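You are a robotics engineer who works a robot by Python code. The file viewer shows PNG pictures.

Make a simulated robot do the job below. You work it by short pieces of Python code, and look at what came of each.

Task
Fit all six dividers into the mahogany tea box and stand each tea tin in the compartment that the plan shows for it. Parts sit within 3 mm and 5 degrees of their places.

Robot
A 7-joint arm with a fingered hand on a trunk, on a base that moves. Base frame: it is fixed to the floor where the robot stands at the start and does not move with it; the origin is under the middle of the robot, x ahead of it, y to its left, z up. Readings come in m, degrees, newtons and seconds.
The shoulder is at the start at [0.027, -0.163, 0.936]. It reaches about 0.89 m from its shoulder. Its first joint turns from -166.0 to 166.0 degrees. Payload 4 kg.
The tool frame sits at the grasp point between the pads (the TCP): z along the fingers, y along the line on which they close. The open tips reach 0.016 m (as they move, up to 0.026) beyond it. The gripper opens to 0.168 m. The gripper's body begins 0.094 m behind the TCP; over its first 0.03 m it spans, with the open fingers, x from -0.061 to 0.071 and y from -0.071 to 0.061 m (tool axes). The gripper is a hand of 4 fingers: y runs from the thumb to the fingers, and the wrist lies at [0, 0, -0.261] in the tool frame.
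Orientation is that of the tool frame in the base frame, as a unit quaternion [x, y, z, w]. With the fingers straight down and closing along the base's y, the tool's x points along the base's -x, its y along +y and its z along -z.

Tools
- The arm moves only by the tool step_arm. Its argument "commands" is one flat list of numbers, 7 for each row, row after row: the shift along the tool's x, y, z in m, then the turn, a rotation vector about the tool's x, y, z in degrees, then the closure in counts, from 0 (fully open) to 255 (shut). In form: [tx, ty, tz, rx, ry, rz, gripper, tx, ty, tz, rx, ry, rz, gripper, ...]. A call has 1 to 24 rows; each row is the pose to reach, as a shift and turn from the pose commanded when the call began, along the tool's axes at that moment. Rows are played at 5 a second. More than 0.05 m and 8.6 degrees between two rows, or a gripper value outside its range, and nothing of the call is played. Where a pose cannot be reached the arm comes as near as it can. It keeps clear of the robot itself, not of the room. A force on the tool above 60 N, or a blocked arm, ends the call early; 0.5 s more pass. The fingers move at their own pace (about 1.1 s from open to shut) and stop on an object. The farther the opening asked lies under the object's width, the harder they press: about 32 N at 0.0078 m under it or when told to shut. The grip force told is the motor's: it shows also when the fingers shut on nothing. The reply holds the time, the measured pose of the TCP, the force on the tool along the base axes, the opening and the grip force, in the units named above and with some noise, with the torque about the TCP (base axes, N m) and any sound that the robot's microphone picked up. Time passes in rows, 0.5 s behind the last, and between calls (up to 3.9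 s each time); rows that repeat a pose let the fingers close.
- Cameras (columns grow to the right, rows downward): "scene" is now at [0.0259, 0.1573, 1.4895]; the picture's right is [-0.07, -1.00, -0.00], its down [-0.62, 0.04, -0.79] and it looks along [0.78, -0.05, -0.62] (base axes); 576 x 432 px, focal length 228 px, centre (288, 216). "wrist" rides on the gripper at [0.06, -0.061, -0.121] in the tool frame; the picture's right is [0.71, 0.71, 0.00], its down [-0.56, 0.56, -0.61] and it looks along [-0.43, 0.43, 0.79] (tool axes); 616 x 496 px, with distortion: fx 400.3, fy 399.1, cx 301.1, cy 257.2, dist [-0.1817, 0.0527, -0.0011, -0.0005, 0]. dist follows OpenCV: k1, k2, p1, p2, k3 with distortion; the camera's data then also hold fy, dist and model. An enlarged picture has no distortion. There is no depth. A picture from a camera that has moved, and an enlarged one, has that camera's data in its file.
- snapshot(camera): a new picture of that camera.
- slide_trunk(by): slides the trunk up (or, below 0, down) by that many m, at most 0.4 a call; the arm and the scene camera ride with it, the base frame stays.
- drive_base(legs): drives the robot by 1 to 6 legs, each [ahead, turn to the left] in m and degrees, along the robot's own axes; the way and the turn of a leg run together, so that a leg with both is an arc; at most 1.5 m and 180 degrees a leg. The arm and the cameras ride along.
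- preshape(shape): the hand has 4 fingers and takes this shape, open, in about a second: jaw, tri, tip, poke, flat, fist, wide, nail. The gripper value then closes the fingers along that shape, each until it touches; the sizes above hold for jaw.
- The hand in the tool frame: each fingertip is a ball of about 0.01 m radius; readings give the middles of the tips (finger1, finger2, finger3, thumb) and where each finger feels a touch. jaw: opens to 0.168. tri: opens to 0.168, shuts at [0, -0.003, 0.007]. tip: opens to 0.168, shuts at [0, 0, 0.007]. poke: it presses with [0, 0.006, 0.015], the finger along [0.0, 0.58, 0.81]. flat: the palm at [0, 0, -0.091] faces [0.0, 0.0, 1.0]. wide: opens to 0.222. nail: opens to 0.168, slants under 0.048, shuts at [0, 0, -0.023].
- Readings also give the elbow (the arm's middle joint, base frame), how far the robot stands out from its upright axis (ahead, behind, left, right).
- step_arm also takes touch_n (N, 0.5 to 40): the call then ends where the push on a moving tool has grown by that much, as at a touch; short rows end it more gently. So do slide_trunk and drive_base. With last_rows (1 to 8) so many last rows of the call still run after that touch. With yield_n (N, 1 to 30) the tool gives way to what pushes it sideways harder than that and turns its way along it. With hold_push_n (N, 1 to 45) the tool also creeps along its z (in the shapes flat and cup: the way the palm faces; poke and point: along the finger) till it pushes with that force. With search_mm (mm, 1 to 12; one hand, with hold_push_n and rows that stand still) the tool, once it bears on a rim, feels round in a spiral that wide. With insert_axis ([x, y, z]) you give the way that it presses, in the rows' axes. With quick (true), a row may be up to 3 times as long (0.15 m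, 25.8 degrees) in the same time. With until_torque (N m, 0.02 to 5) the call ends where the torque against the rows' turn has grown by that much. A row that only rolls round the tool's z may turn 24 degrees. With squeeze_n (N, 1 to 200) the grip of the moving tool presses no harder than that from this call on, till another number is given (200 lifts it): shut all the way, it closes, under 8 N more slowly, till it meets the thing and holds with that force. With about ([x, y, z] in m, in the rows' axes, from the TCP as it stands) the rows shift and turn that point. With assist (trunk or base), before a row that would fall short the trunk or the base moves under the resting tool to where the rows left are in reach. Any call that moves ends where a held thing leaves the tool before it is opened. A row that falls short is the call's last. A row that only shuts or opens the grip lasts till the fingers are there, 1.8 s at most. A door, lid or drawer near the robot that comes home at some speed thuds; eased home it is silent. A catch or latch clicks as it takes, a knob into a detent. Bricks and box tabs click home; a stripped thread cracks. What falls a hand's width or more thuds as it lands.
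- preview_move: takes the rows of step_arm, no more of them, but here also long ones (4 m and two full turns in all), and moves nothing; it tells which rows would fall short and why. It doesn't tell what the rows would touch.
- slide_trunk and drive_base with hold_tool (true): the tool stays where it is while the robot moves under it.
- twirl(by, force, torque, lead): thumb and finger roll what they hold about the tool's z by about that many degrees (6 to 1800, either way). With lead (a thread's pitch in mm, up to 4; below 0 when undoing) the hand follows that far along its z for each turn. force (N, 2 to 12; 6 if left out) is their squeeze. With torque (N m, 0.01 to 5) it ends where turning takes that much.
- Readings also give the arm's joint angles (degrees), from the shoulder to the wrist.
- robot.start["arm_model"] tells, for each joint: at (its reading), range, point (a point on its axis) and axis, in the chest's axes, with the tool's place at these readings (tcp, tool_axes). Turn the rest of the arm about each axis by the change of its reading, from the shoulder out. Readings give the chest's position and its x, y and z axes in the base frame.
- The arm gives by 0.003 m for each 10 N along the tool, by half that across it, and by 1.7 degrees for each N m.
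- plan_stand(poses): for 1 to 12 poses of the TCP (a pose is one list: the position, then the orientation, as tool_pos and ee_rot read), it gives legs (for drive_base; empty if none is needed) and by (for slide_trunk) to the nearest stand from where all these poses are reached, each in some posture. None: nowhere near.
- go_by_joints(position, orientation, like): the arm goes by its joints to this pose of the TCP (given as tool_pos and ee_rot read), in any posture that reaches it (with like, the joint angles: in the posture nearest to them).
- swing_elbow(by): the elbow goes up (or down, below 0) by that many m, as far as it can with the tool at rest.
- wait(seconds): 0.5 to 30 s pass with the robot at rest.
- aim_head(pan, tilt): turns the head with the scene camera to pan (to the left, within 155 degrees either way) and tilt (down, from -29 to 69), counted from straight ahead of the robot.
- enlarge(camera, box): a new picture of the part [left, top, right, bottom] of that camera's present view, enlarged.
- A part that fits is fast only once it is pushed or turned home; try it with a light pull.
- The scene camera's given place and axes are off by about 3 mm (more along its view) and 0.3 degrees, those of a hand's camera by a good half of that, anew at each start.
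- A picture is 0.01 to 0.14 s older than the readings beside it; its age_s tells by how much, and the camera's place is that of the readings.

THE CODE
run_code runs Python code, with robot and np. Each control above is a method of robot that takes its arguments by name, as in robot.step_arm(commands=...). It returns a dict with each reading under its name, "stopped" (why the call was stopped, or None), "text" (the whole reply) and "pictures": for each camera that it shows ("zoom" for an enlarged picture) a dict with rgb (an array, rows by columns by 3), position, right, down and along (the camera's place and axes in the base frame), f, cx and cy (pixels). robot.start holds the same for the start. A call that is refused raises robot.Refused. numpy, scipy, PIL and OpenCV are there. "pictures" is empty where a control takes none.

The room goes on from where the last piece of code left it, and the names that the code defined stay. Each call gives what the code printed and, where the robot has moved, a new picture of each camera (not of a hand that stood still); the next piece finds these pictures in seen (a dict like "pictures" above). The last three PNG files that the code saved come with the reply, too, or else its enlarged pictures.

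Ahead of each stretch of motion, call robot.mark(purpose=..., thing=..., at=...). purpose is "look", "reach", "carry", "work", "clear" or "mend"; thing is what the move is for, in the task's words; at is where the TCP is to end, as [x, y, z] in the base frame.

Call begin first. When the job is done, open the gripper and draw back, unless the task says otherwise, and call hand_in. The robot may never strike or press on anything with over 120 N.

Request:
begin()

```text
The code runs in /workdir/runs/start0.
time: 0.0
tool_pos: [0.2526, -0.2697, 1.0554]
ee_rot: [0.001, 1.0, 0.0, 0.001]
contact_force: [0.4, 0.2, 0.2]
ft_torque: [0.01, 0.02, 0.02]
grip_width: 0.168
grip_force: 0.0
shape: jaw
fingertips: [[0.092, -0.0001, 0.0068], [0.0004, 0.0937, 0.0065], [-0.0929, -0.0003, 0.0066], [-0.0002, -0.0933, 0.0065]]
joint angles: [101.3, -67.1, -14.3, 104.2, -31.2, 90.1, -93.0]
elbow: [0.0051, -0.1482, 1.2813]
trunk travel left (down, up): [-0.5, 0.09]
robot x, y, heading: [0.0019, 0.0034, 0.1]
stands out: [0.357, 0.255, 0.267, 0.374]
chest position: [-0.0002, 0.0008, 1.0157]
chest axes: [[1.0, 0.0, 0.0], [0.0, 1.0, 0.0], [0.0, 0.0, 1.0]]
head pan, tilt: [-3.8, 38.3]
at 0 s; pictures: scene, wrist
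```

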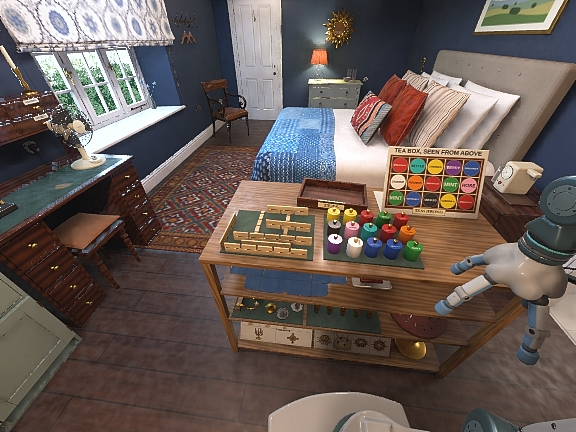

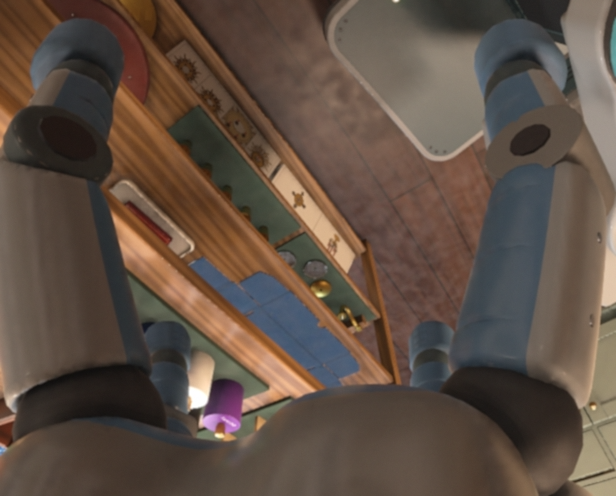

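```python
from PIL import Image
import cv2
print(robot.start.keys())
for k,v in robot.start.items():
    if k not in('pictures','text'): print(k,v)
p=robot.start['pictures']['scene']
print({k:v for k,v in p.items() if k!='rgb'})
def sv(p,name,scale=1):
    im=Image.fromarray(np.asarray(p['rgb']).astype(np.uint8))
    if scale!=1: im=im.resize((int(im.width*scale),int(im.height*scale)),Image.LANCZOS)
    im.save(name)
Z={}
for n,b in dict(plan=[378,140,498,230],div=[212,190,332,280],tins=[315,190,435,280]).items():
    r=robot.enlarge(camera='scene',box=b)
    Z[n]=r['pictures']['zoom']; print({k:v for k,v in Z[n].items() if k!='rgb'},Z[n]['rgb'].shape)
    sv(Z[n],n+'.png')
```

```text
dict_keys(['stopped', 'text', 'time', 'tool_pos', 'ee_rot', 'contact_force', 'ft_torque', 'grip_width', 'grip_force', 'shape', 'fingertips', 'joint angles', 'elbow', 'trunk travel left (down, up)', 'robot x, y, heading', 'stands out', 'chest position', 'chest axes', 'head pan, tilt', 'pictures', 'arm_model'])
stopped None
time 0.0
tool_pos [0.2526, -0.2697, 1.0554]
ee_rot [0.001, 1.0, 0.0, 0.001]
contact_force [0.4, 0.2, 0.2]
ft_torque [0.01, 0.02, 0.02]
grip_width 0.168
grip_force 0.0
shape jaw
fingertips [[0.092, -0.0001, 0.0068], [0.0004, 0.0937, 0.0065], [-0.0929, -0.0003, 0.0066], [-0.0002, -0.0933, 0.0065]]
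joint angles [101.3, -67.1, -14.3, 104.2, -31.2, 90.1, -93.0]
elbow [0.0051, -0.1482, 1.2813]
trunk travel left (down, up) [-0.5, 0.09]
robot x, y, heading [0.0019, 0.0034, 0.1]
stands out [0.357, 0.255, 0.267, 0.374]
chest position [-0.0002, 0.0008, 1.0157]
chest axes [[1.0, 0.0, 0.0], [0.0, 1.0, 0.0], [0.0, 0.0, 1.0]]
head pan, tilt [-3.8, 38.3]
arm_model {'at': [101.3, -67.08, -14.31, 104.17, -31.22, 90.14, -92.99], 'range': [[-164.0, 164.0], [-135.0, 135.0], [-84.0, 118.0], [2.0, 147.0], [-84.0, 84.0], [-115.0, 115.0], [-172.0, 172.0]], 'point': [[0.06, 0.0, -0.1597], [0.0275, -0.1627, -0.0797], [0.0275, -0.1627, 0.0001], [0.0028, -0.1459, 0.2631], [0.1776, -0.2648, 0.2996], [0.2524, -0.2687, 0.2997], [0.2523, -0.2688, 0.2297]], 'axis': [[0.0, 0.0, -1.0], [0.0, 0.0, -1.0], [0.5624, 0.8269, -0.0001], [0.5624, 0.8269, -0.0001], [0.002, -0.0014, -1.0], [0.0523, 0.9986, -0.0013], [-0.0004, -0.0013, -1.0]], 'slides': [False, False, False, False, False, False, False], 'tcp': [0.2523, -0.269, 0.0389], 'tool_axes': [[-1.0, 0.0001, 0.0004], [0.0001, 1.0, -0.0013], [-0.0004, -0.0013, -1.0]]}
{'position': array([0.0259, 0.1573, 1.4895]), 'right': array([-6.600e-02, -9.978e-01, -1.000e-04]), 'down': array([-0.6179,  0.0409, -0.7852]), 'along': array([ 0.7835, -0.0518, -0.6192]), 'f': 228.1, 'cx': 288.0, 'cy': 216.0, 'age_s': 0.107}
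{'position': array([0.0259, 0.1573, 1.4895]), 'right': array([-6.600e-02, -9.978e-01, -1.000e-04]), 'down': array([-0.6179,  0.0409, -0.7852]), 'along': array([ 0.7835, -0.0518, -0.6192]), 'f': 1094.9, 'cx': -432.0, 'cy': 364.8, 'age_s': 0.107} (432, 576, 3)
{'position': array([0.0259, 0.1573, 1.4895]), 'right': array([-6.600e-02, -9.978e-01, -1.000e-04]), 'down': array([-0.6179,  0.0409, -0.7852]), 'along': array([ 0.7835, -0.0518, -0.6192]), 'f': 1094.9, 'cx': 364.8, 'cy': 124.8, 'age_s': 0.107} (432, 576, 3)
{'position': array([0.0259, 0.1573, 1.4895]), 'right': array([-6.600e-02, -9.978e-01, -1.000e-04]), 'down': array([-0.6179,  0.0409, -0.7852]), 'along': array([ 0.7835, -0.0518, -0.6192]), 'f': 1094.9, 'cx': -129.6, 'cy': 124.8, 'age_s': 0.107} (432, 576, 3)
at 0 s; pictures: plan.png, div.png, tins.png
```

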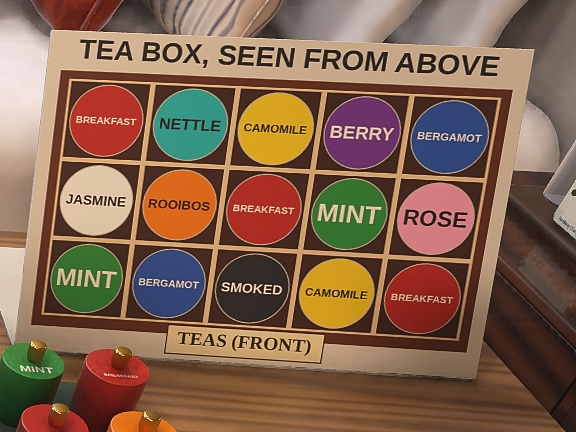

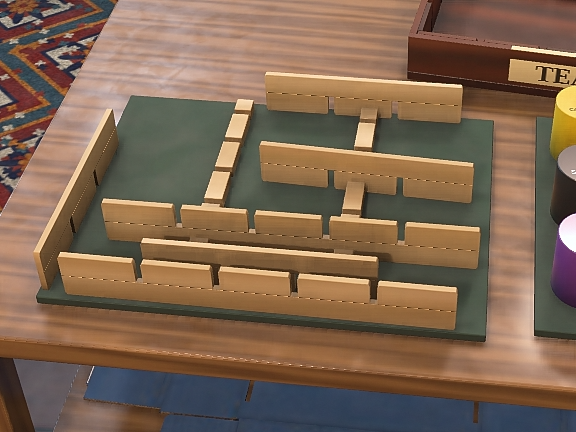

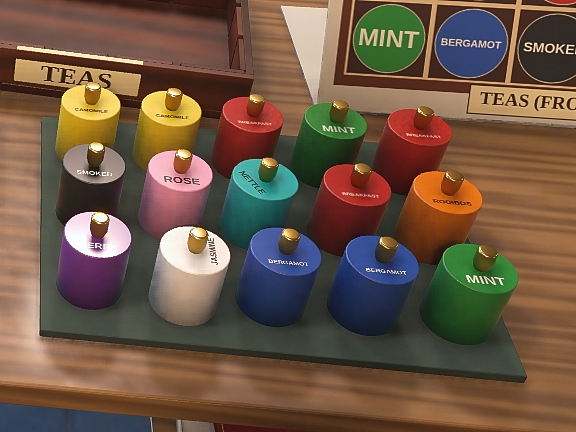

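```python
def zoom(n,b,cam='scene',scale=2):
    r=robot.enlarge(camera=cam,box=b)
    Z[n]=r['pictures']['zoom']
    sv(Z[n],n+'.png',scale)
    return Z[n]
zoom('box',[288,164,384,236])
zoom('div1',[215,196,311,268])
zoom('div2',[250,196,322,250])
```

```text
at 0 s; pictures: box.png, div1.png, div2.png
```

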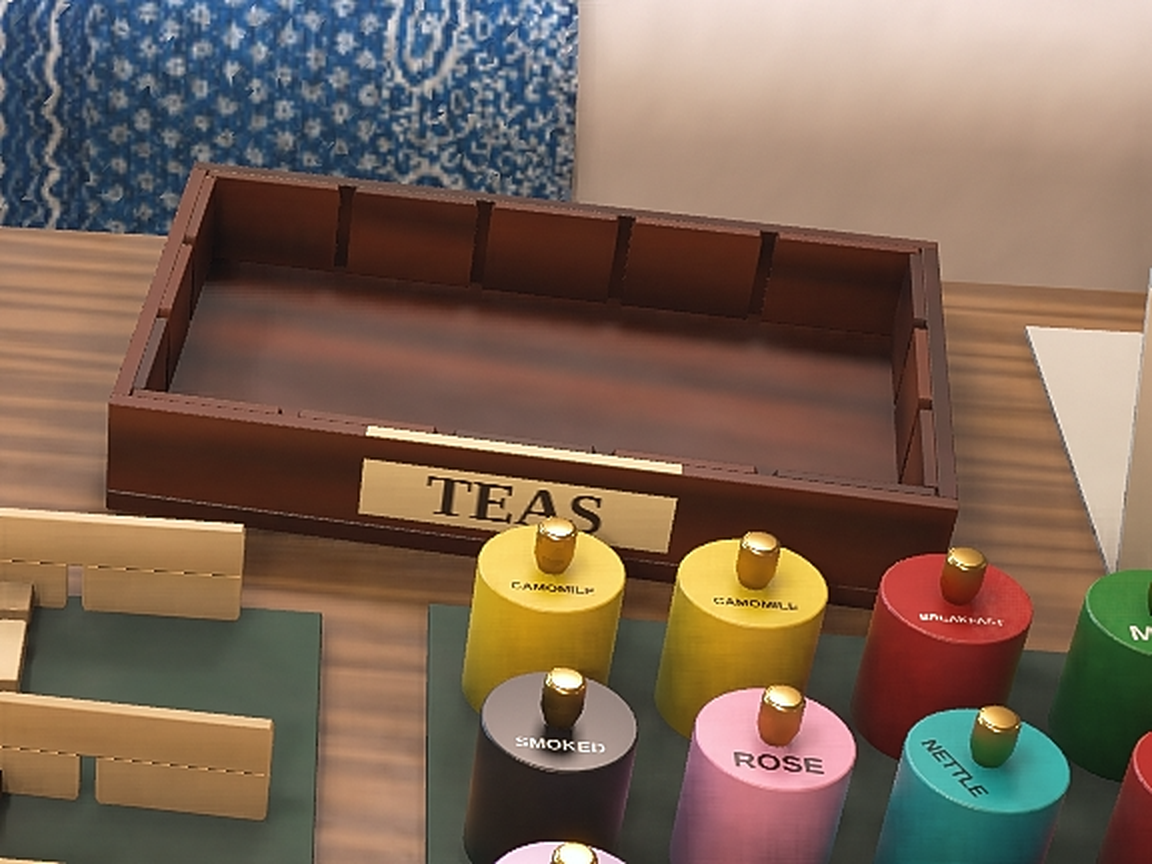

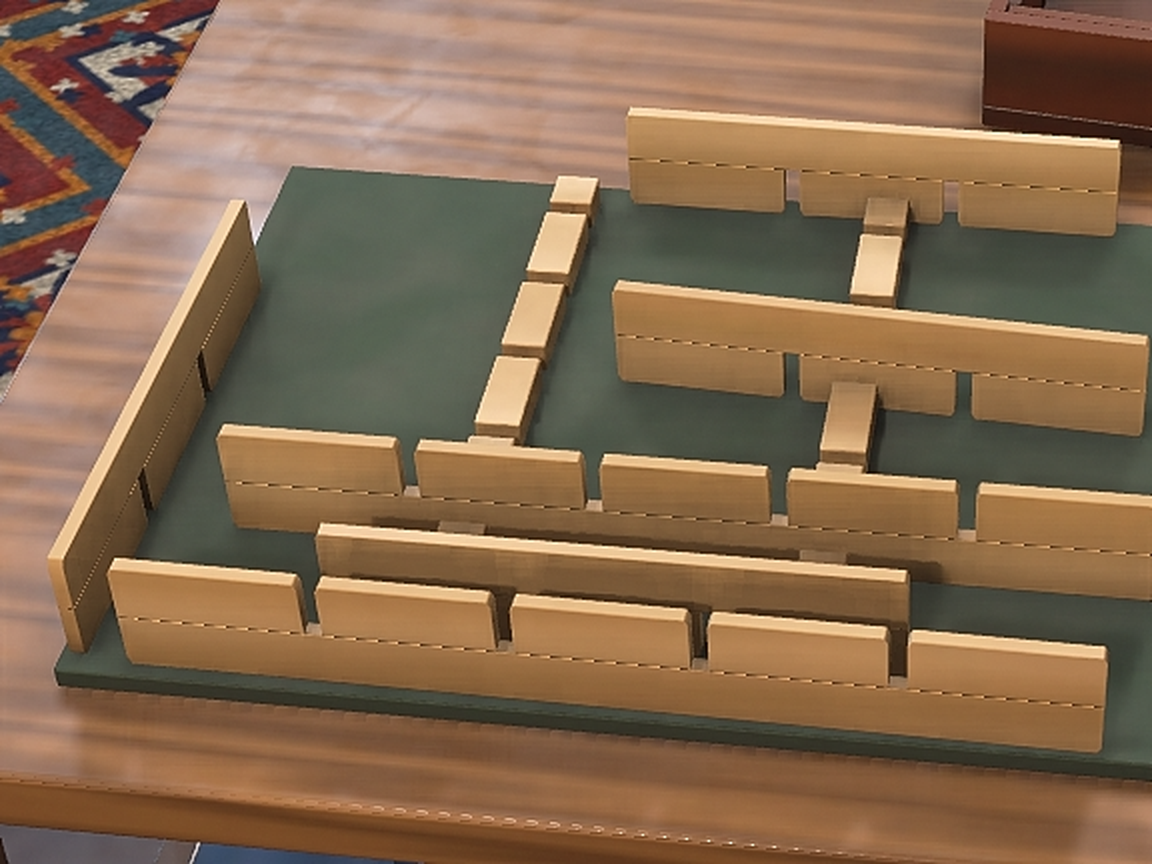

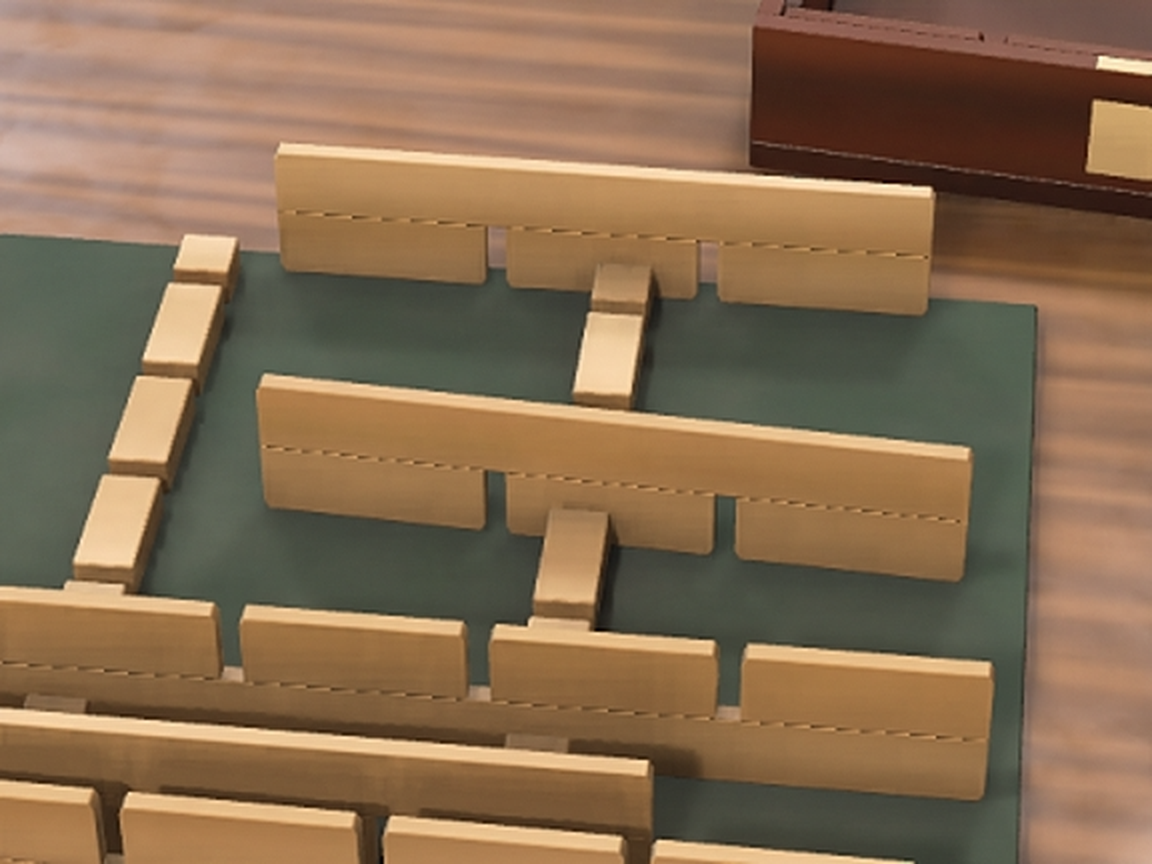

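```python
from scipy.spatial.transform import Rotation as R
w=robot.start['pictures']['wrist']
print({k:v for k,v in w.items() if k!='rgb'})
zoom('w0',[140,300,300,460],cam='wrist')
print({k:v for k,v in Z['w0'].items() if k!='rgb'},Z['w0']['rgb'].shape)
zoom('t0',[318,216,390,270])
def ray(p,u,v):
    if 'dist' in p and p.get('dist') is not None:
        K=np.array([[p['f'],0,p['cx']],[0,p.get('fy',p['f']),p['cy']],[0,0,1]])
        x,y=cv2.undistortPointsIter(np.array([[[u,v]]],float),K,np.array(p['dist'],float),None,None,(3,100,1e-9))[0,0]
    else:
        x=(u-p['cx'])/p['f'];y=(v-p['cy'])/p['f']
    d=np.array(p['along'])+x*np.array(p['right'])+y*np.array(p['down'])
    return np.array(p['position']),d/np.linalg.norm(d)
def onz(p,u,v,z):
    o,d=ray(p,u,v); return o+d*(z-o[2])/d[2]
def tri(obs):
    A=np.zeros((3,3));b=np.zeros(3);rs=[]
    for p,u,v in obs:
        o,d=ray(p,u,v);M=np.eye(3)-np.outer(d,d);A+=M;b+=M@o;rs.append((o,M))
    X=np.linalg.solve(A,b)
    return X,[float(np.linalg.norm(M@(X-o))) for o,M in rs]
def proj(p,X):
    X=np.atleast_2d(X)-np.array(p['position'])
    c=np.stack([X@np.array(p['right']),X@np.array(p['down']),X@np.array(p['along'])],1)
    if p.get('dist') is not None:
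        K=np.array([[p['f'],0,p['cx']],[0,p.get('fy',p['f']),p['cy']],[0,0,1]])
        return cv2.projectPoints(c,np.zeros(3),np.zeros(3),K,np.array(p['dist'],float))[0][:,0]
    return np.stack([p['cx']+p['f']*c[:,0]/c[:,2],p['cy']+p['f']*c[:,1]/c[:,2]],1)
np.set_printoptions(precision=4,suppress=True,linewidth=160)
```

```text
{'position': array([ 0.1909, -0.3298,  1.1758]), 'right': array([-7.070e-01,  7.072e-01, -3.000e-04]), 'down': array([0.5585, 0.5587, 0.6132]), 'along': array([ 0.4337,  0.4333, -0.79  ]), 'f': 400.3, 'cx': 301.1, 'cy': 257.2, 'fy': 399.1, 'dist': array([-0.1817,  0.0527, -0.0011, -0.0005,  0.    ]), 'model': 'radial', 'age_s': 0.103}
{'position': array([ 0.1909, -0.3298,  1.1758]), 'right': array([-7.070e-01,  7.072e-01, -3.000e-04]), 'down': array([0.5585, 0.5587, 0.6132]), 'along': array([ 0.4337,  0.4333, -0.79  ]), 'f': 1126.8, 'cx': 555.1, 'cy': -121.2, 'age_s': 0.103} (500, 616, 3)
at 0 s; pictures: w0.png, t0.png
```

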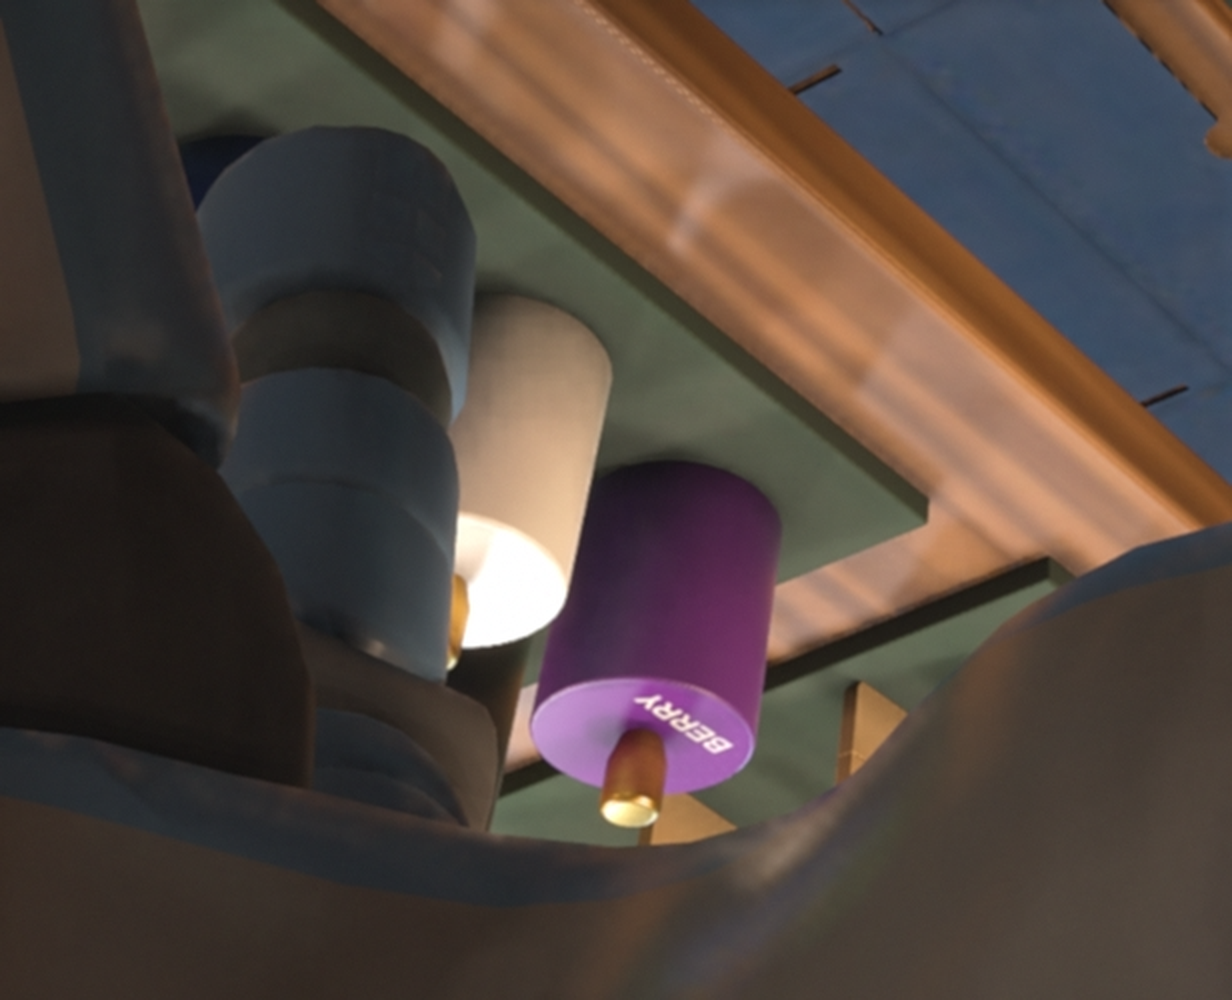

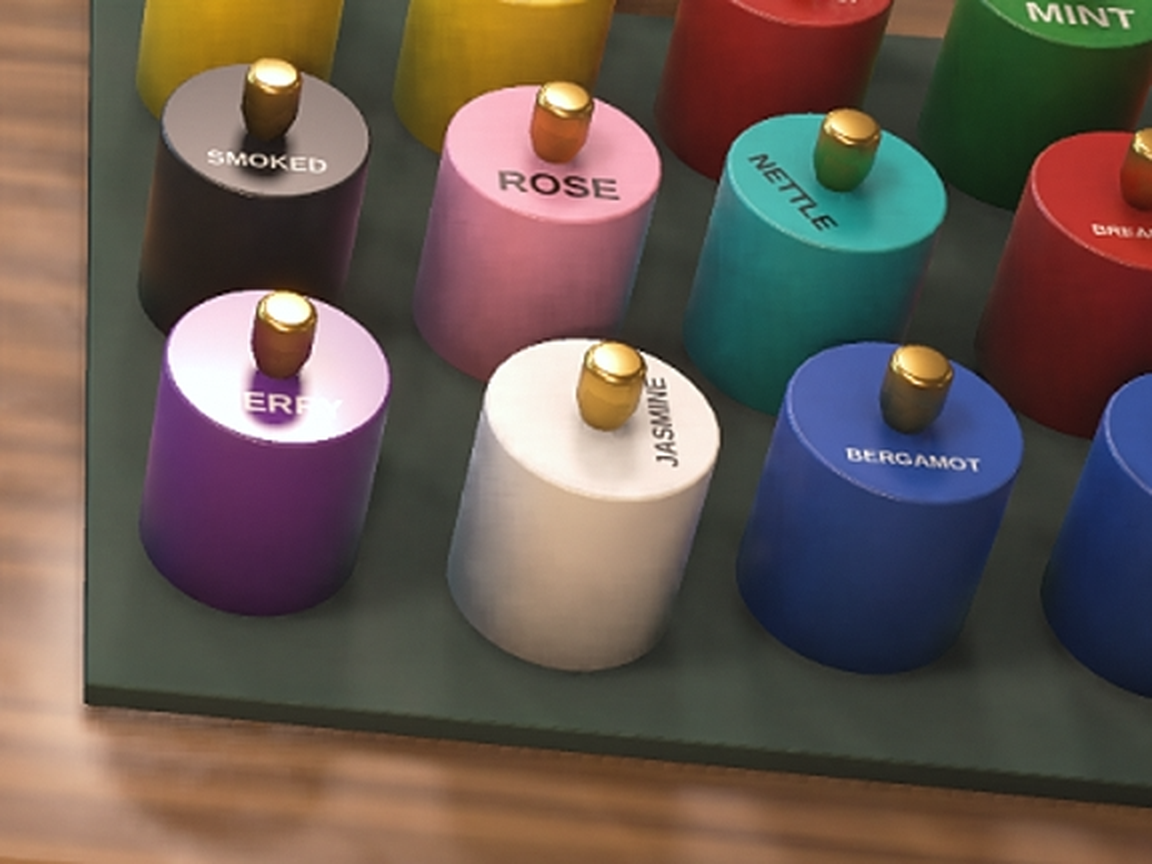

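```python
def P(n,u,v,s=2): return (Z[n],u/s,v/s)
print('knob',tri([P('w0',630,808),P('t0',286,308)]))
print('mat top',tri([P('w0',927,523),P('t0',86,686)]))
print('mat bot',tri([P('w0',928,500),P('t0',86,705)]))
print('lid c',tri([P('w0',641,736),P('t0',278,366)]))
print('divmat',tri([P('w0',1050,580),(Z['div'],486,336)]))
```

```text
knob (array([ 0.6186, -0.0556,  0.9218]), [0.001113274365788693, 0.0011132743657887533])
mat top (array([ 0.5768, -0.0094,  0.8464]), [0.00019815545934908708, 0.0001981554593490198])
mat bot (array([ 0.5764, -0.0099,  0.8402]), [0.00020452981671551697, 0.00020452981671542444])
lid c (array([ 0.6181, -0.056 ,  0.9048]), [0.0006004991067670983, 0.0006004991067670055])
divmat (array([0.5723, 0.0289, 0.8476]), [0.0006295083005391533, 0.0006295083005393821])
at 0 s; pictures: none, as the robot has not moved
```

```python
zt=0.840;zm=0.846
def O(n,u,v,z,s=2): return onz(Z[n],u/s,v/s,z)
def hgt(n,b,t,z0,s=2):
    B=O(n,*b,z0,s);o,d=ray(Z[n],t[0]/s,t[1]/s)
    k=((B-o)[:2]@d[:2])/(d[:2]@d[:2]); return B,o+k*d
print('box FL',hgt('box',(107,511),(109,403),zt))
zb=hgt('box',(107,511),(109,403),zt)[1][2]
for n,q in dict(FL=(109,403),FR=(957,506),BR=(938,243),BL=(199,163)).items(): print(n,O('box',*q,zb))
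for q in [(347,186),(485,201),(627,217),(769,232),(188,241),(163,315),(921,325),(925,405)]: print(O('box',*q,zb))
print('long front',hgt('div1',(131,664),(108,571),zm),hgt('div1',(1101,751),(1107,657),zm))
print('short back',hgt('div2',(283,270),(275,153),zm),hgt('div2',(925,315),(934,197),zm))
zd=0.886
for n,(a,b) in dict(L1=((112,565),(1107,651)),S1=((318,529),(909,575)),L2=((220,430),(1150,498)),S2=((616,286),(1147,340)),S3=((629,113),(1120,145)),S4=((57,556),(238,202))).items():
    A=O('div1',*a,zd);B=O('div1',*b,zd);print(n,A,B,np.linalg.norm(A-B),np.degrees(np.arctan2(*(B-A)[1::-1])))
for q in [(200,261),(240,182),(545,290)]: print(onz(p,*q,zt))
```

```text
box FL (array([0.9185, 0.0549, 0.84  ]), array([0.9186, 0.0554, 0.8923]))
FL [0.9186 0.0554 0.8923]
FR [ 0.8289 -0.2533  0.8923]
BR [ 1.0178 -0.3105  0.8923]
BL [ 1.1086 -0.0036  0.8923]
[ 1.0835 -0.0664  0.8923]
[ 1.0663 -0.1245  0.8923]
[ 1.0484 -0.1832  0.8923]
[ 1.0317 -0.241   0.8923]
[1.0407 0.0095 0.8923]
[0.9819 0.0269 0.8923]
[ 0.9538 -0.2816  0.8923]
[ 0.896  -0.2637  0.8923]
long front (array([0.639 , 0.3537, 0.846 ]), array([0.6389, 0.3538, 0.8876])) (array([0.5828, 0.0513, 0.846 ]), array([0.5828, 0.0516, 0.8877]))
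short back (array([0.8697, 0.1959, 0.846 ]), array([0.8697, 0.1959, 0.8877])) (array([0.8365, 0.0131, 0.846 ]), array([0.8364, 0.0128, 0.8878]))
L1 [0.6431 0.3535 0.886 ] [0.5869 0.051  0.886 ] 0.3076691092022739 -100.52961711893624
S1 [0.6549 0.2913 0.886 ] [0.6225 0.1077 0.886 ] 0.18650008921545952 -100.00649387253546
L2 [0.7035 0.3277 0.886 ] [0.6515 0.0286 0.886 ] 0.3035410283937765 -99.86154699695349
S2 [0.7697 0.199  0.886 ] [0.7286 0.0184 0.886 ] 0.18516503361093054 -102.82011620614495
S3 [0.8731 0.1949 0.886 ] [0.8405 0.0124 0.886 ] 0.18546063600590193 -100.12352599778377
S4 [0.6482 0.3711 0.886 ] [0.827  0.3361 0.886 ] 0.18223272440657134 -11.079047566386262
[0.6024 0.4436 0.84  ]
[1.1764 0.354  0.84  ]
[ 0.4039 -0.7067  0.84  ]
at 0 s; pictures: none, as the robot has not moved
```

```python
def Rdown(yaw):  # tool down; yaw=0: closing along base y
    return R.from_euler('z',yaw,degrees=True)*R.from_quat([0,1,0,0])
def pose(x,y,z,yaw): return [x,y,z]+list(Rdown(yaw).as_quat())
for ps in ([pose(0.968,-0.128,0.9,0)],[pose(1.06,-0.03,0.92,0),pose(0.99,-0.26,0.92,0)],[pose(1.06,-0.03,0.98,0),pose(0.99,-0.26,0.98,0),pose(0.6,0.2,0.88,80),pose(0.74,0.35,0.88,0),pose(0.55,-0.33,0.92,0)]):
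    r=robot.plan_stand(poses=ps);print(r['text'])
zoom('base',[240,340,480,432])
zoom('rest',[430,120,576,380])
```

```text
legs: None
by: None
legs: None
by: None
legs: None
by: None
at 0 s; pictures: scene, wrist, base.png, rest.png
```

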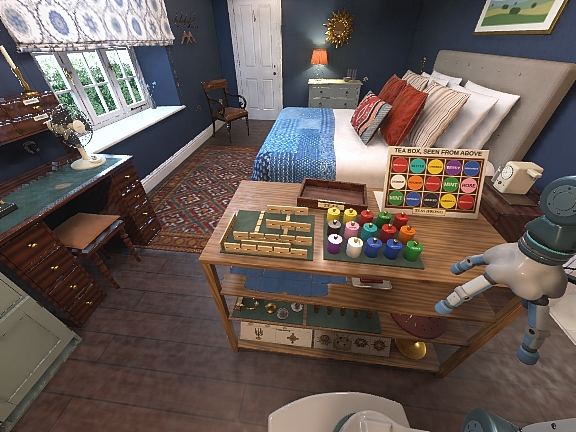

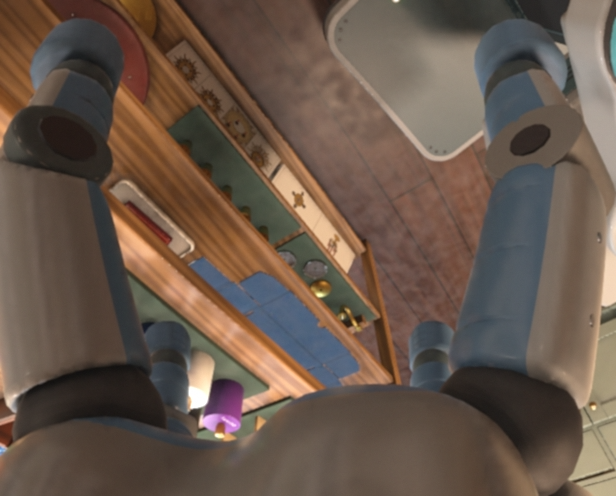

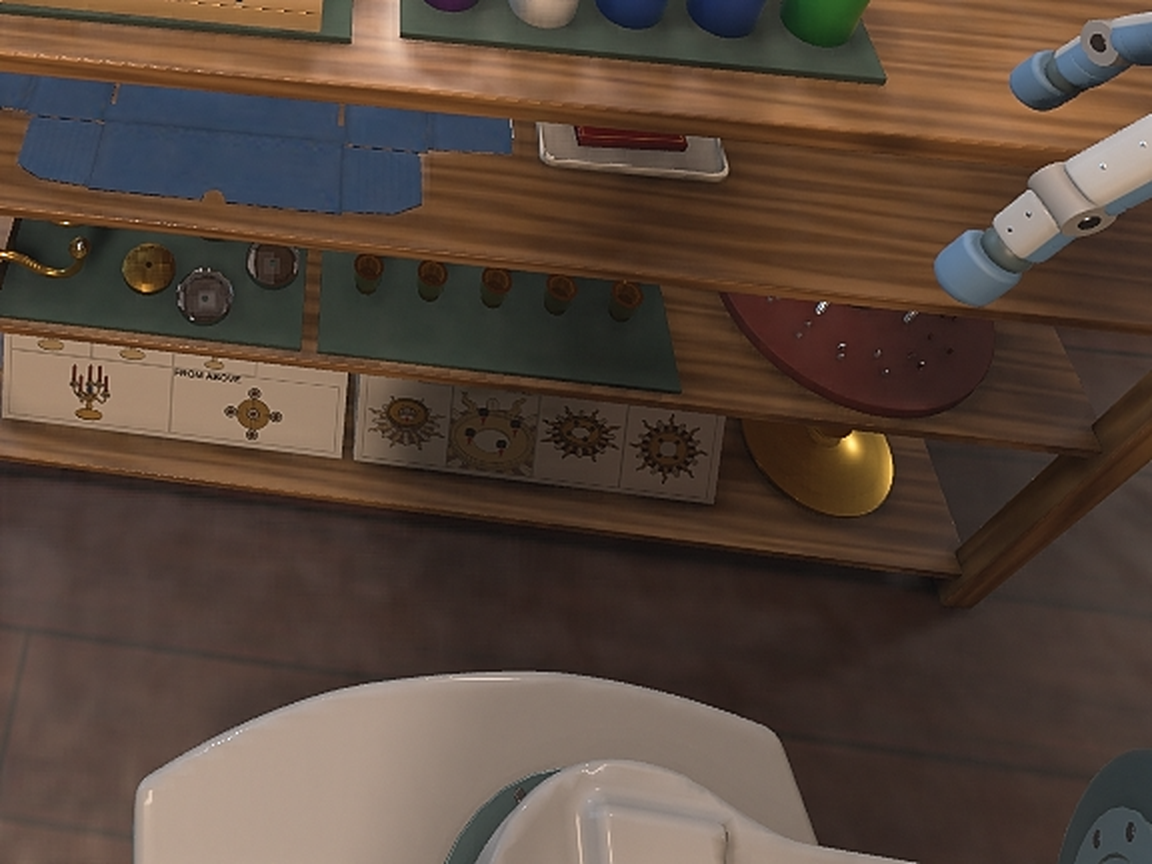

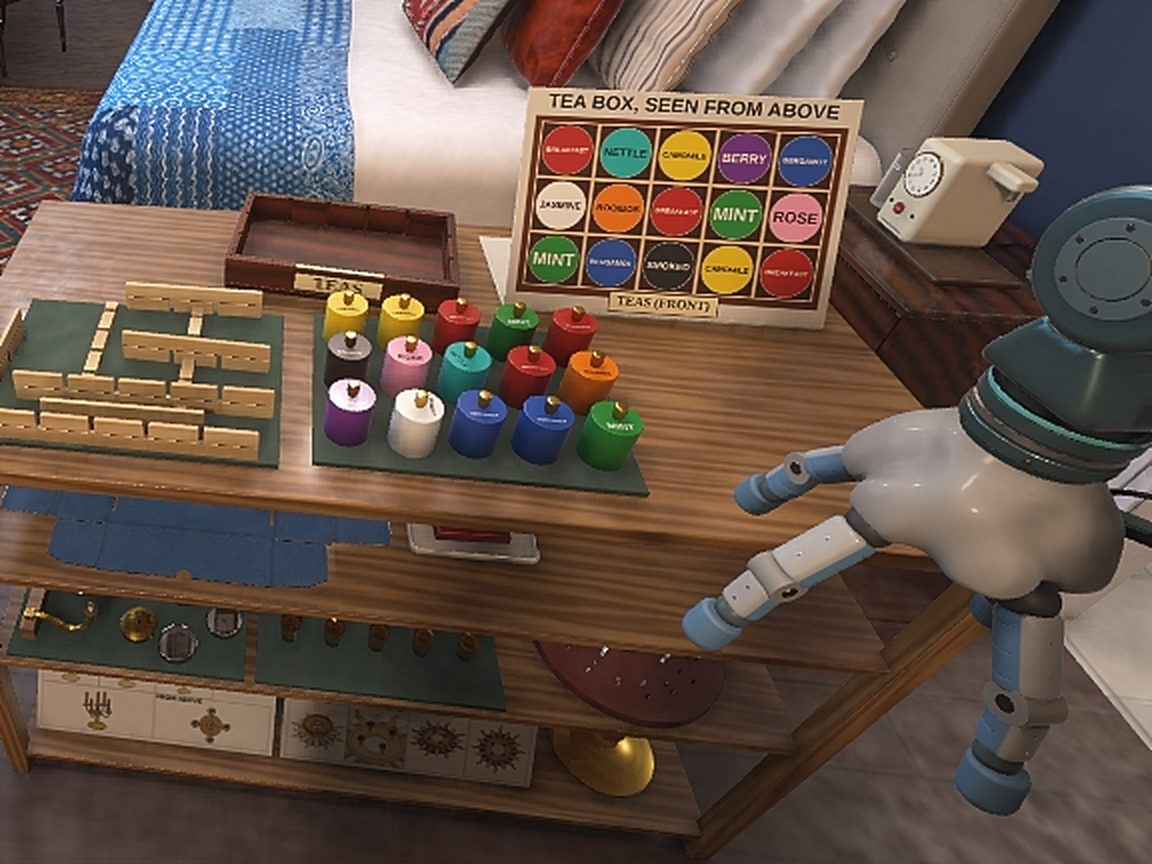

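```python
am=robot.start['arm_model']
AT=np.array(am['at']);RG=np.array(am['range']);PT=np.array(am['point']);AX=np.array(am['axis']);AX/=np.linalg.norm(AX,axis=1)[:,None]
TCP0=np.array(am['tcp']);TA=np.array(am['tool_axes']).T
def fk(q,full=False):
    Rm=np.eye(3);t=np.zeros(3);pts=[];axs=[]
    for i in range(7):
        pts.append(Rm@PT[i]+t);axs.append(Rm@AX[i])
        Ri=R.from_rotvec(AX[i]*np.radians(q[i]-AT[i])).as_matrix()
        t=Rm@(PT[i]-Ri@PT[i])+t;Rm=Rm@Ri
    if full: return Rm@TCP0+t,Rm@TA,np.array(pts),np.array(axs)
    return Rm@TCP0+t,Rm@TA
for q in ([0]*7,[0,0,0,90,0,0,0],[0,0,45,45,0,90,0],[0,0,80,10,0,90,0]):
    a=fk(q,True);print(q,a[0],'\n',a[2],'\n',a[3])
for x in (0.5,0.6,0.7,0.75,0.8,0.85,0.9,0.95):
    print(x,robot.plan_stand(poses=[pose(x,-0.1,0.9,0)])['text'].replace('\n',' '))
```

```text
[0, 0, 0, 0, 0, 0, 0] [ 0.2261 -0.      0.8095] 
 [[ 0.06    0.     -0.1597]
 [ 0.2259  0.     -0.0797]
 [ 0.2259  0.      0.0001]
 [ 0.262   0.      0.2623]
 [ 0.226   0.      0.4738]
 [ 0.226   0.      0.5487]
 [ 0.2261  0.      0.6187]] 
 [[ 0.      0.     -1.    ]
 [ 0.      0.     -1.    ]
 [ 0.      1.     -0.0001]
 [ 0.      1.     -0.0001]
 [ 1.      0.0001 -0.    ]
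 [-0.      1.     -0.0001]
 [-0.      0.0001  1.    ]]
[0, 0, 0, 90, 0, 0, 0] [ 0.8092 -0.0001  0.2982] 
 [[ 0.06    0.     -0.1597]
 [ 0.2259  0.     -0.0797]
 [ 0.2259  0.      0.0001]
 [ 0.262   0.      0.2623]
 [ 0.4735 -0.      0.2983]
 [ 0.5484  0.      0.2983]
 [ 0.6184  0.      0.2982]] 
 [[ 0.      0.     -1.    ]
 [ 0.      0.     -1.    ]
 [ 0.      1.     -0.0001]
 [ 0.      1.     -0.0001]
 [-0.     -0.     -1.    ]
 [-0.      1.     -0.    ]
 [ 1.      0.      0.    ]]
[0, 0, 45, 45, 0, 90, 0] [ 0.7232 -0.0001 -0.0649] 
 [[ 0.06    0.     -0.1597]
 [ 0.2259  0.     -0.0797]
 [ 0.2259  0.      0.0001]
 [ 0.4368 -0.      0.16  ]
 [ 0.6483 -0.      0.196 ]
 [ 0.7232  0.      0.1959]
 [ 0.7232 -0.      0.1259]] 
 [[ 0.      0.     -1.    ]
 [ 0.      0.     -1.    ]
 [ 0.      1.     -0.0001]
 [ 0.      1.     -0.0001]
 [-0.     -0.     -1.    ]
 [-0.      1.     -0.    ]
 [ 0.     -0.0001 -1.    ]]
[0, 0, 80, 10, 0, 90, 0] [ 0.7768 -0.0001 -0.2147] 
 [[ 0.06    0.     -0.1597]
 [ 0.2259  0.     -0.0797]
 [ 0.2259  0.      0.0001]
 [ 0.4904 -0.      0.0101]
 [ 0.7019 -0.      0.0461]
 [ 0.7768 -0.      0.0461]
 [ 0.7767 -0.     -0.0239]] 
 [[ 0.      0.     -1.    ]
 [ 0.      0.     -1.    ]
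 [ 0.      1.     -0.0001]
 [ 0.      1.     -0.0001]
 [-0.     -0.     -1.    ]
 [-0.      1.     -0.    ]
 [ 0.     -0.0001 -1.    ]]
0.5 legs: [[0.075, 0.0]] by: 0.0
0.6 legs: [[0.15, 0.0]] by: 0.0
0.7 legs: [[0.225, 0.0]] by: 0.0
0.75 legs: [[0.15, 0.0], [0.0, 60.0]] by: 0.0
0.8 legs: [[0.0, 18.4], [0.2372, 0.0], [0.0, 41.6]] by: 0.0
0.85 legs: [[0.0, 18.4], [0.2372, 0.0], [0.0, 41.6]] by: 0.0
0.9 legs: [[0.0, 18.4], [0.2372, 0.0], [0.0, 41.6]] by: 0.0
0.95 legs: None by: None
at 0 s; pictures: scene, wrist
```

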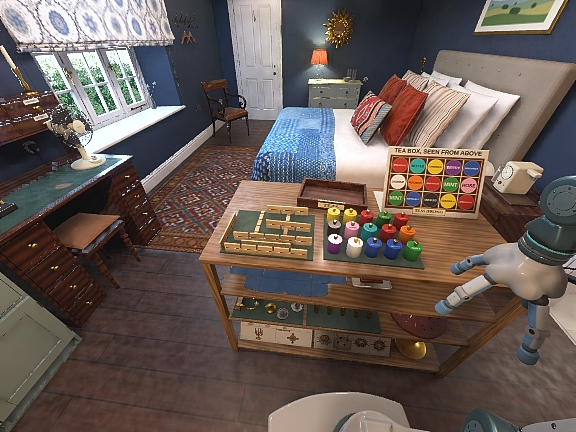

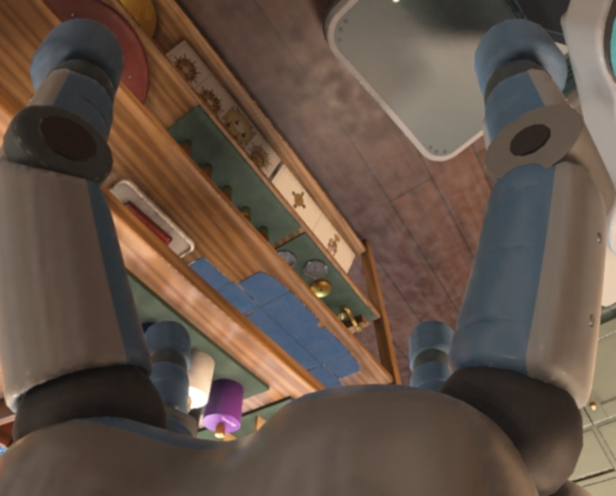

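```python
zoom('wb',[310,0,500,170],cam='wrist')
zoom('sb',[255,375,415,432])
zoom('legL',[190,240,290,360])
for z in (0.2,0.3,0.4,0.5,0.57,0.65):
    print(z,onz(w,435,160,z),onz(w,327,35,z),onz(w,380,108,z),'|',O('base',137,790,z),O('base',530,672,z),O('base',778,735,z))
```

```text
0.2 [0.2418 0.2254 0.2   ] [ 0.2382 -0.2005  0.2   ] [0.2613 0.014  0.2   ] | [0.2678 0.2255 0.2   ] [ 0.3297 -0.1514  0.2   ] [ 0.2676 -0.3675  0.2   ]
0.3 [0.2366 0.1685 0.3   ] [ 0.2334 -0.2138  0.3   ] [ 0.2541 -0.0213  0.3   ] | [0.2491 0.2202 0.3   ] [ 0.3061 -0.1275  0.3   ] [ 0.2489 -0.3268  0.3   ]
0.4 [0.2314 0.1116 0.4   ] [ 0.2285 -0.227   0.4   ] [ 0.2469 -0.0565  0.4   ] | [0.2303 0.2149 0.4   ] [ 0.2826 -0.1035  0.4   ] [ 0.2301 -0.2861  0.4   ]
0.5 [0.2262 0.0547 0.5   ] [ 0.2237 -0.2403  0.5   ] [ 0.2397 -0.0917  0.5   ] | [0.2116 0.2097 0.5   ] [ 0.259  -0.0796  0.5   ] [ 0.2114 -0.2454  0.5   ]
0.57 [0.2225 0.0149 0.57  ] [ 0.2203 -0.2495  0.57  ] [ 0.2346 -0.1164  0.57  ] | [0.1984 0.2059 0.57  ] [ 0.2425 -0.0628  0.57  ] [ 0.1983 -0.2169  0.57  ]
0.65 [ 0.2183 -0.0306  0.65  ] [ 0.2164 -0.2601  0.65  ] [ 0.2288 -0.1446  0.65  ] | [0.1834 0.2017 0.65  ] [ 0.2237 -0.0437  0.65  ] [ 0.1833 -0.1843  0.65  ]
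at 0 s; pictures: wb.png, sb.png, legL.png
```

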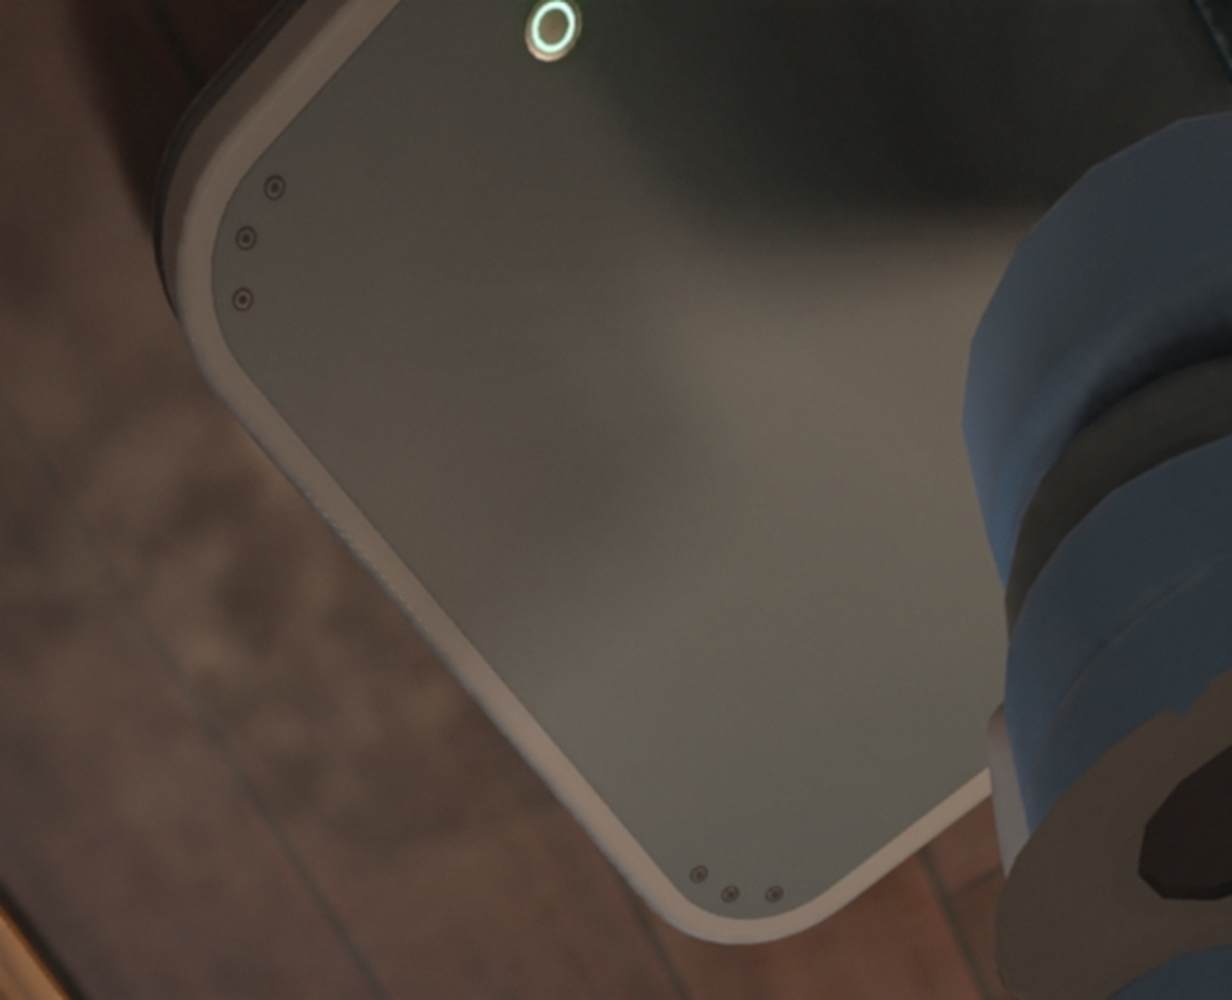

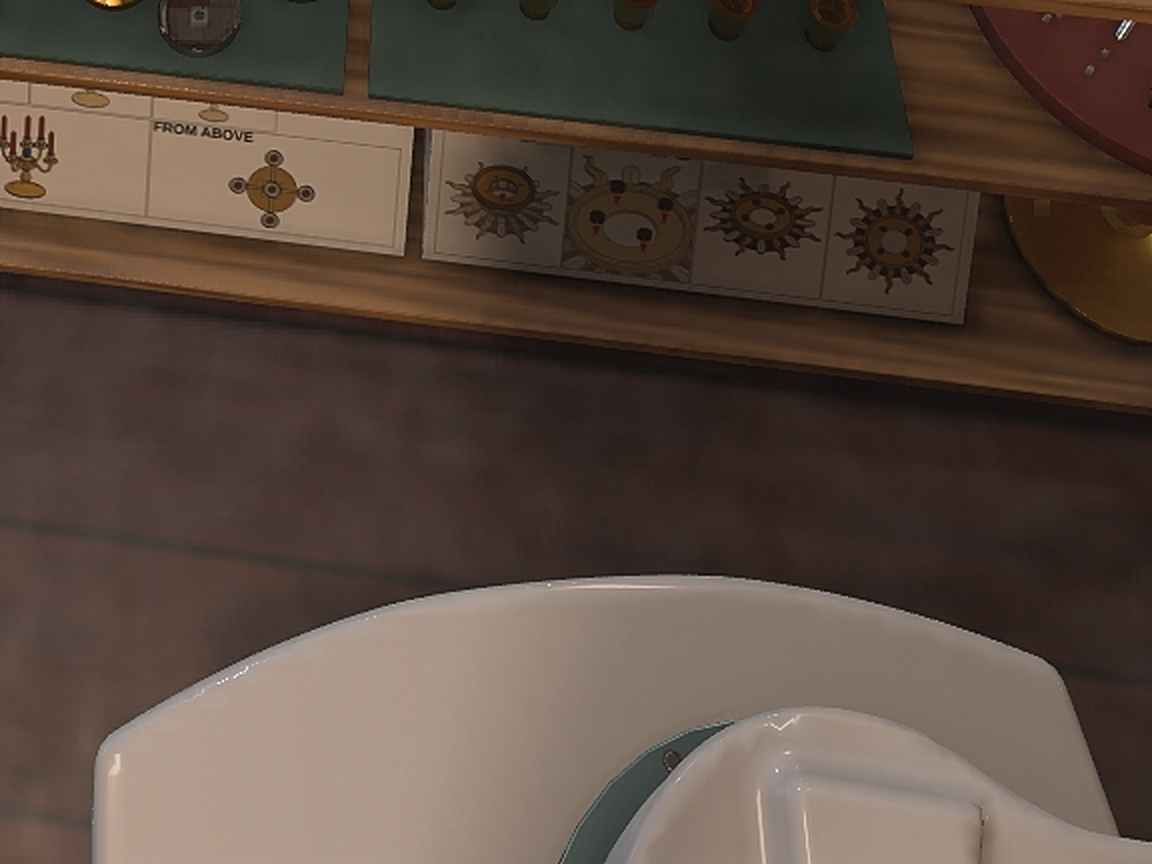

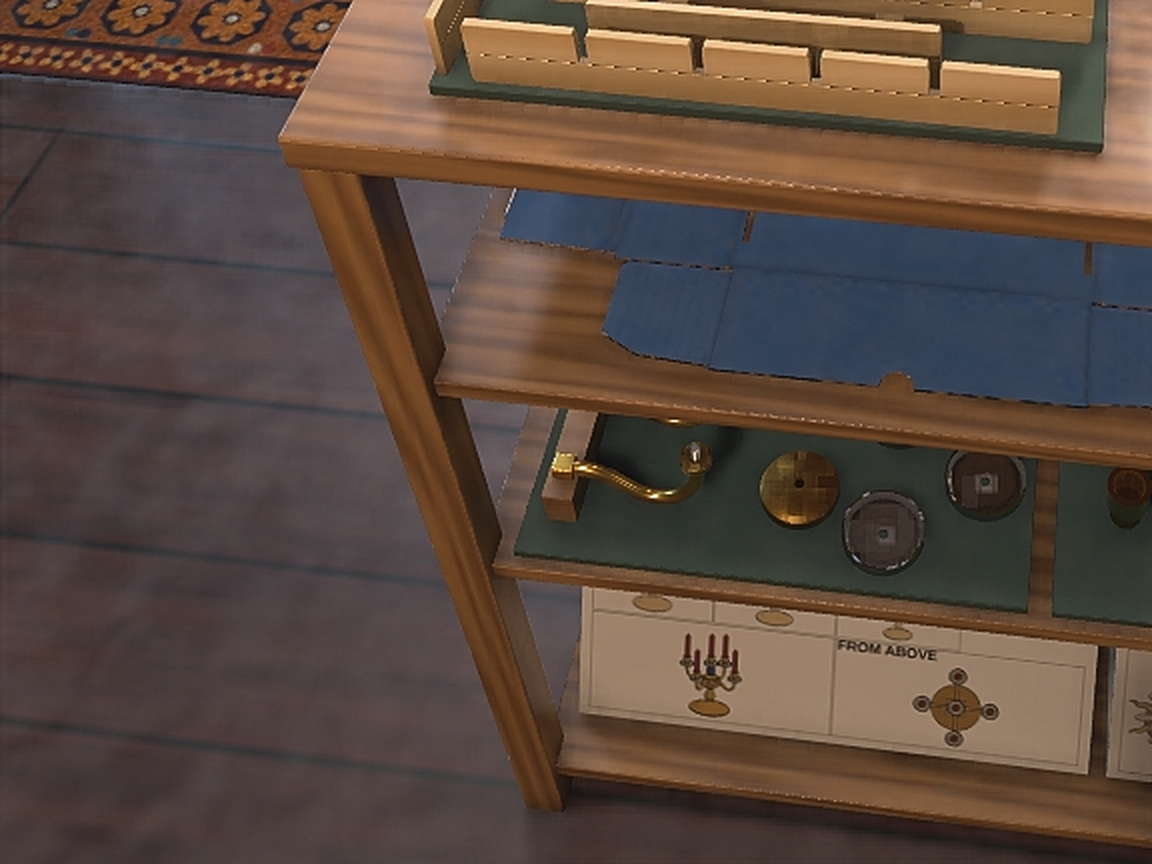

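```python
zoom('wl',[300,200,440,400],cam='wrist')
zoom('wr',[140,0,380,260],cam='wrist')
```

```text
at 0 s; pictures: wl.png, wr.png
```

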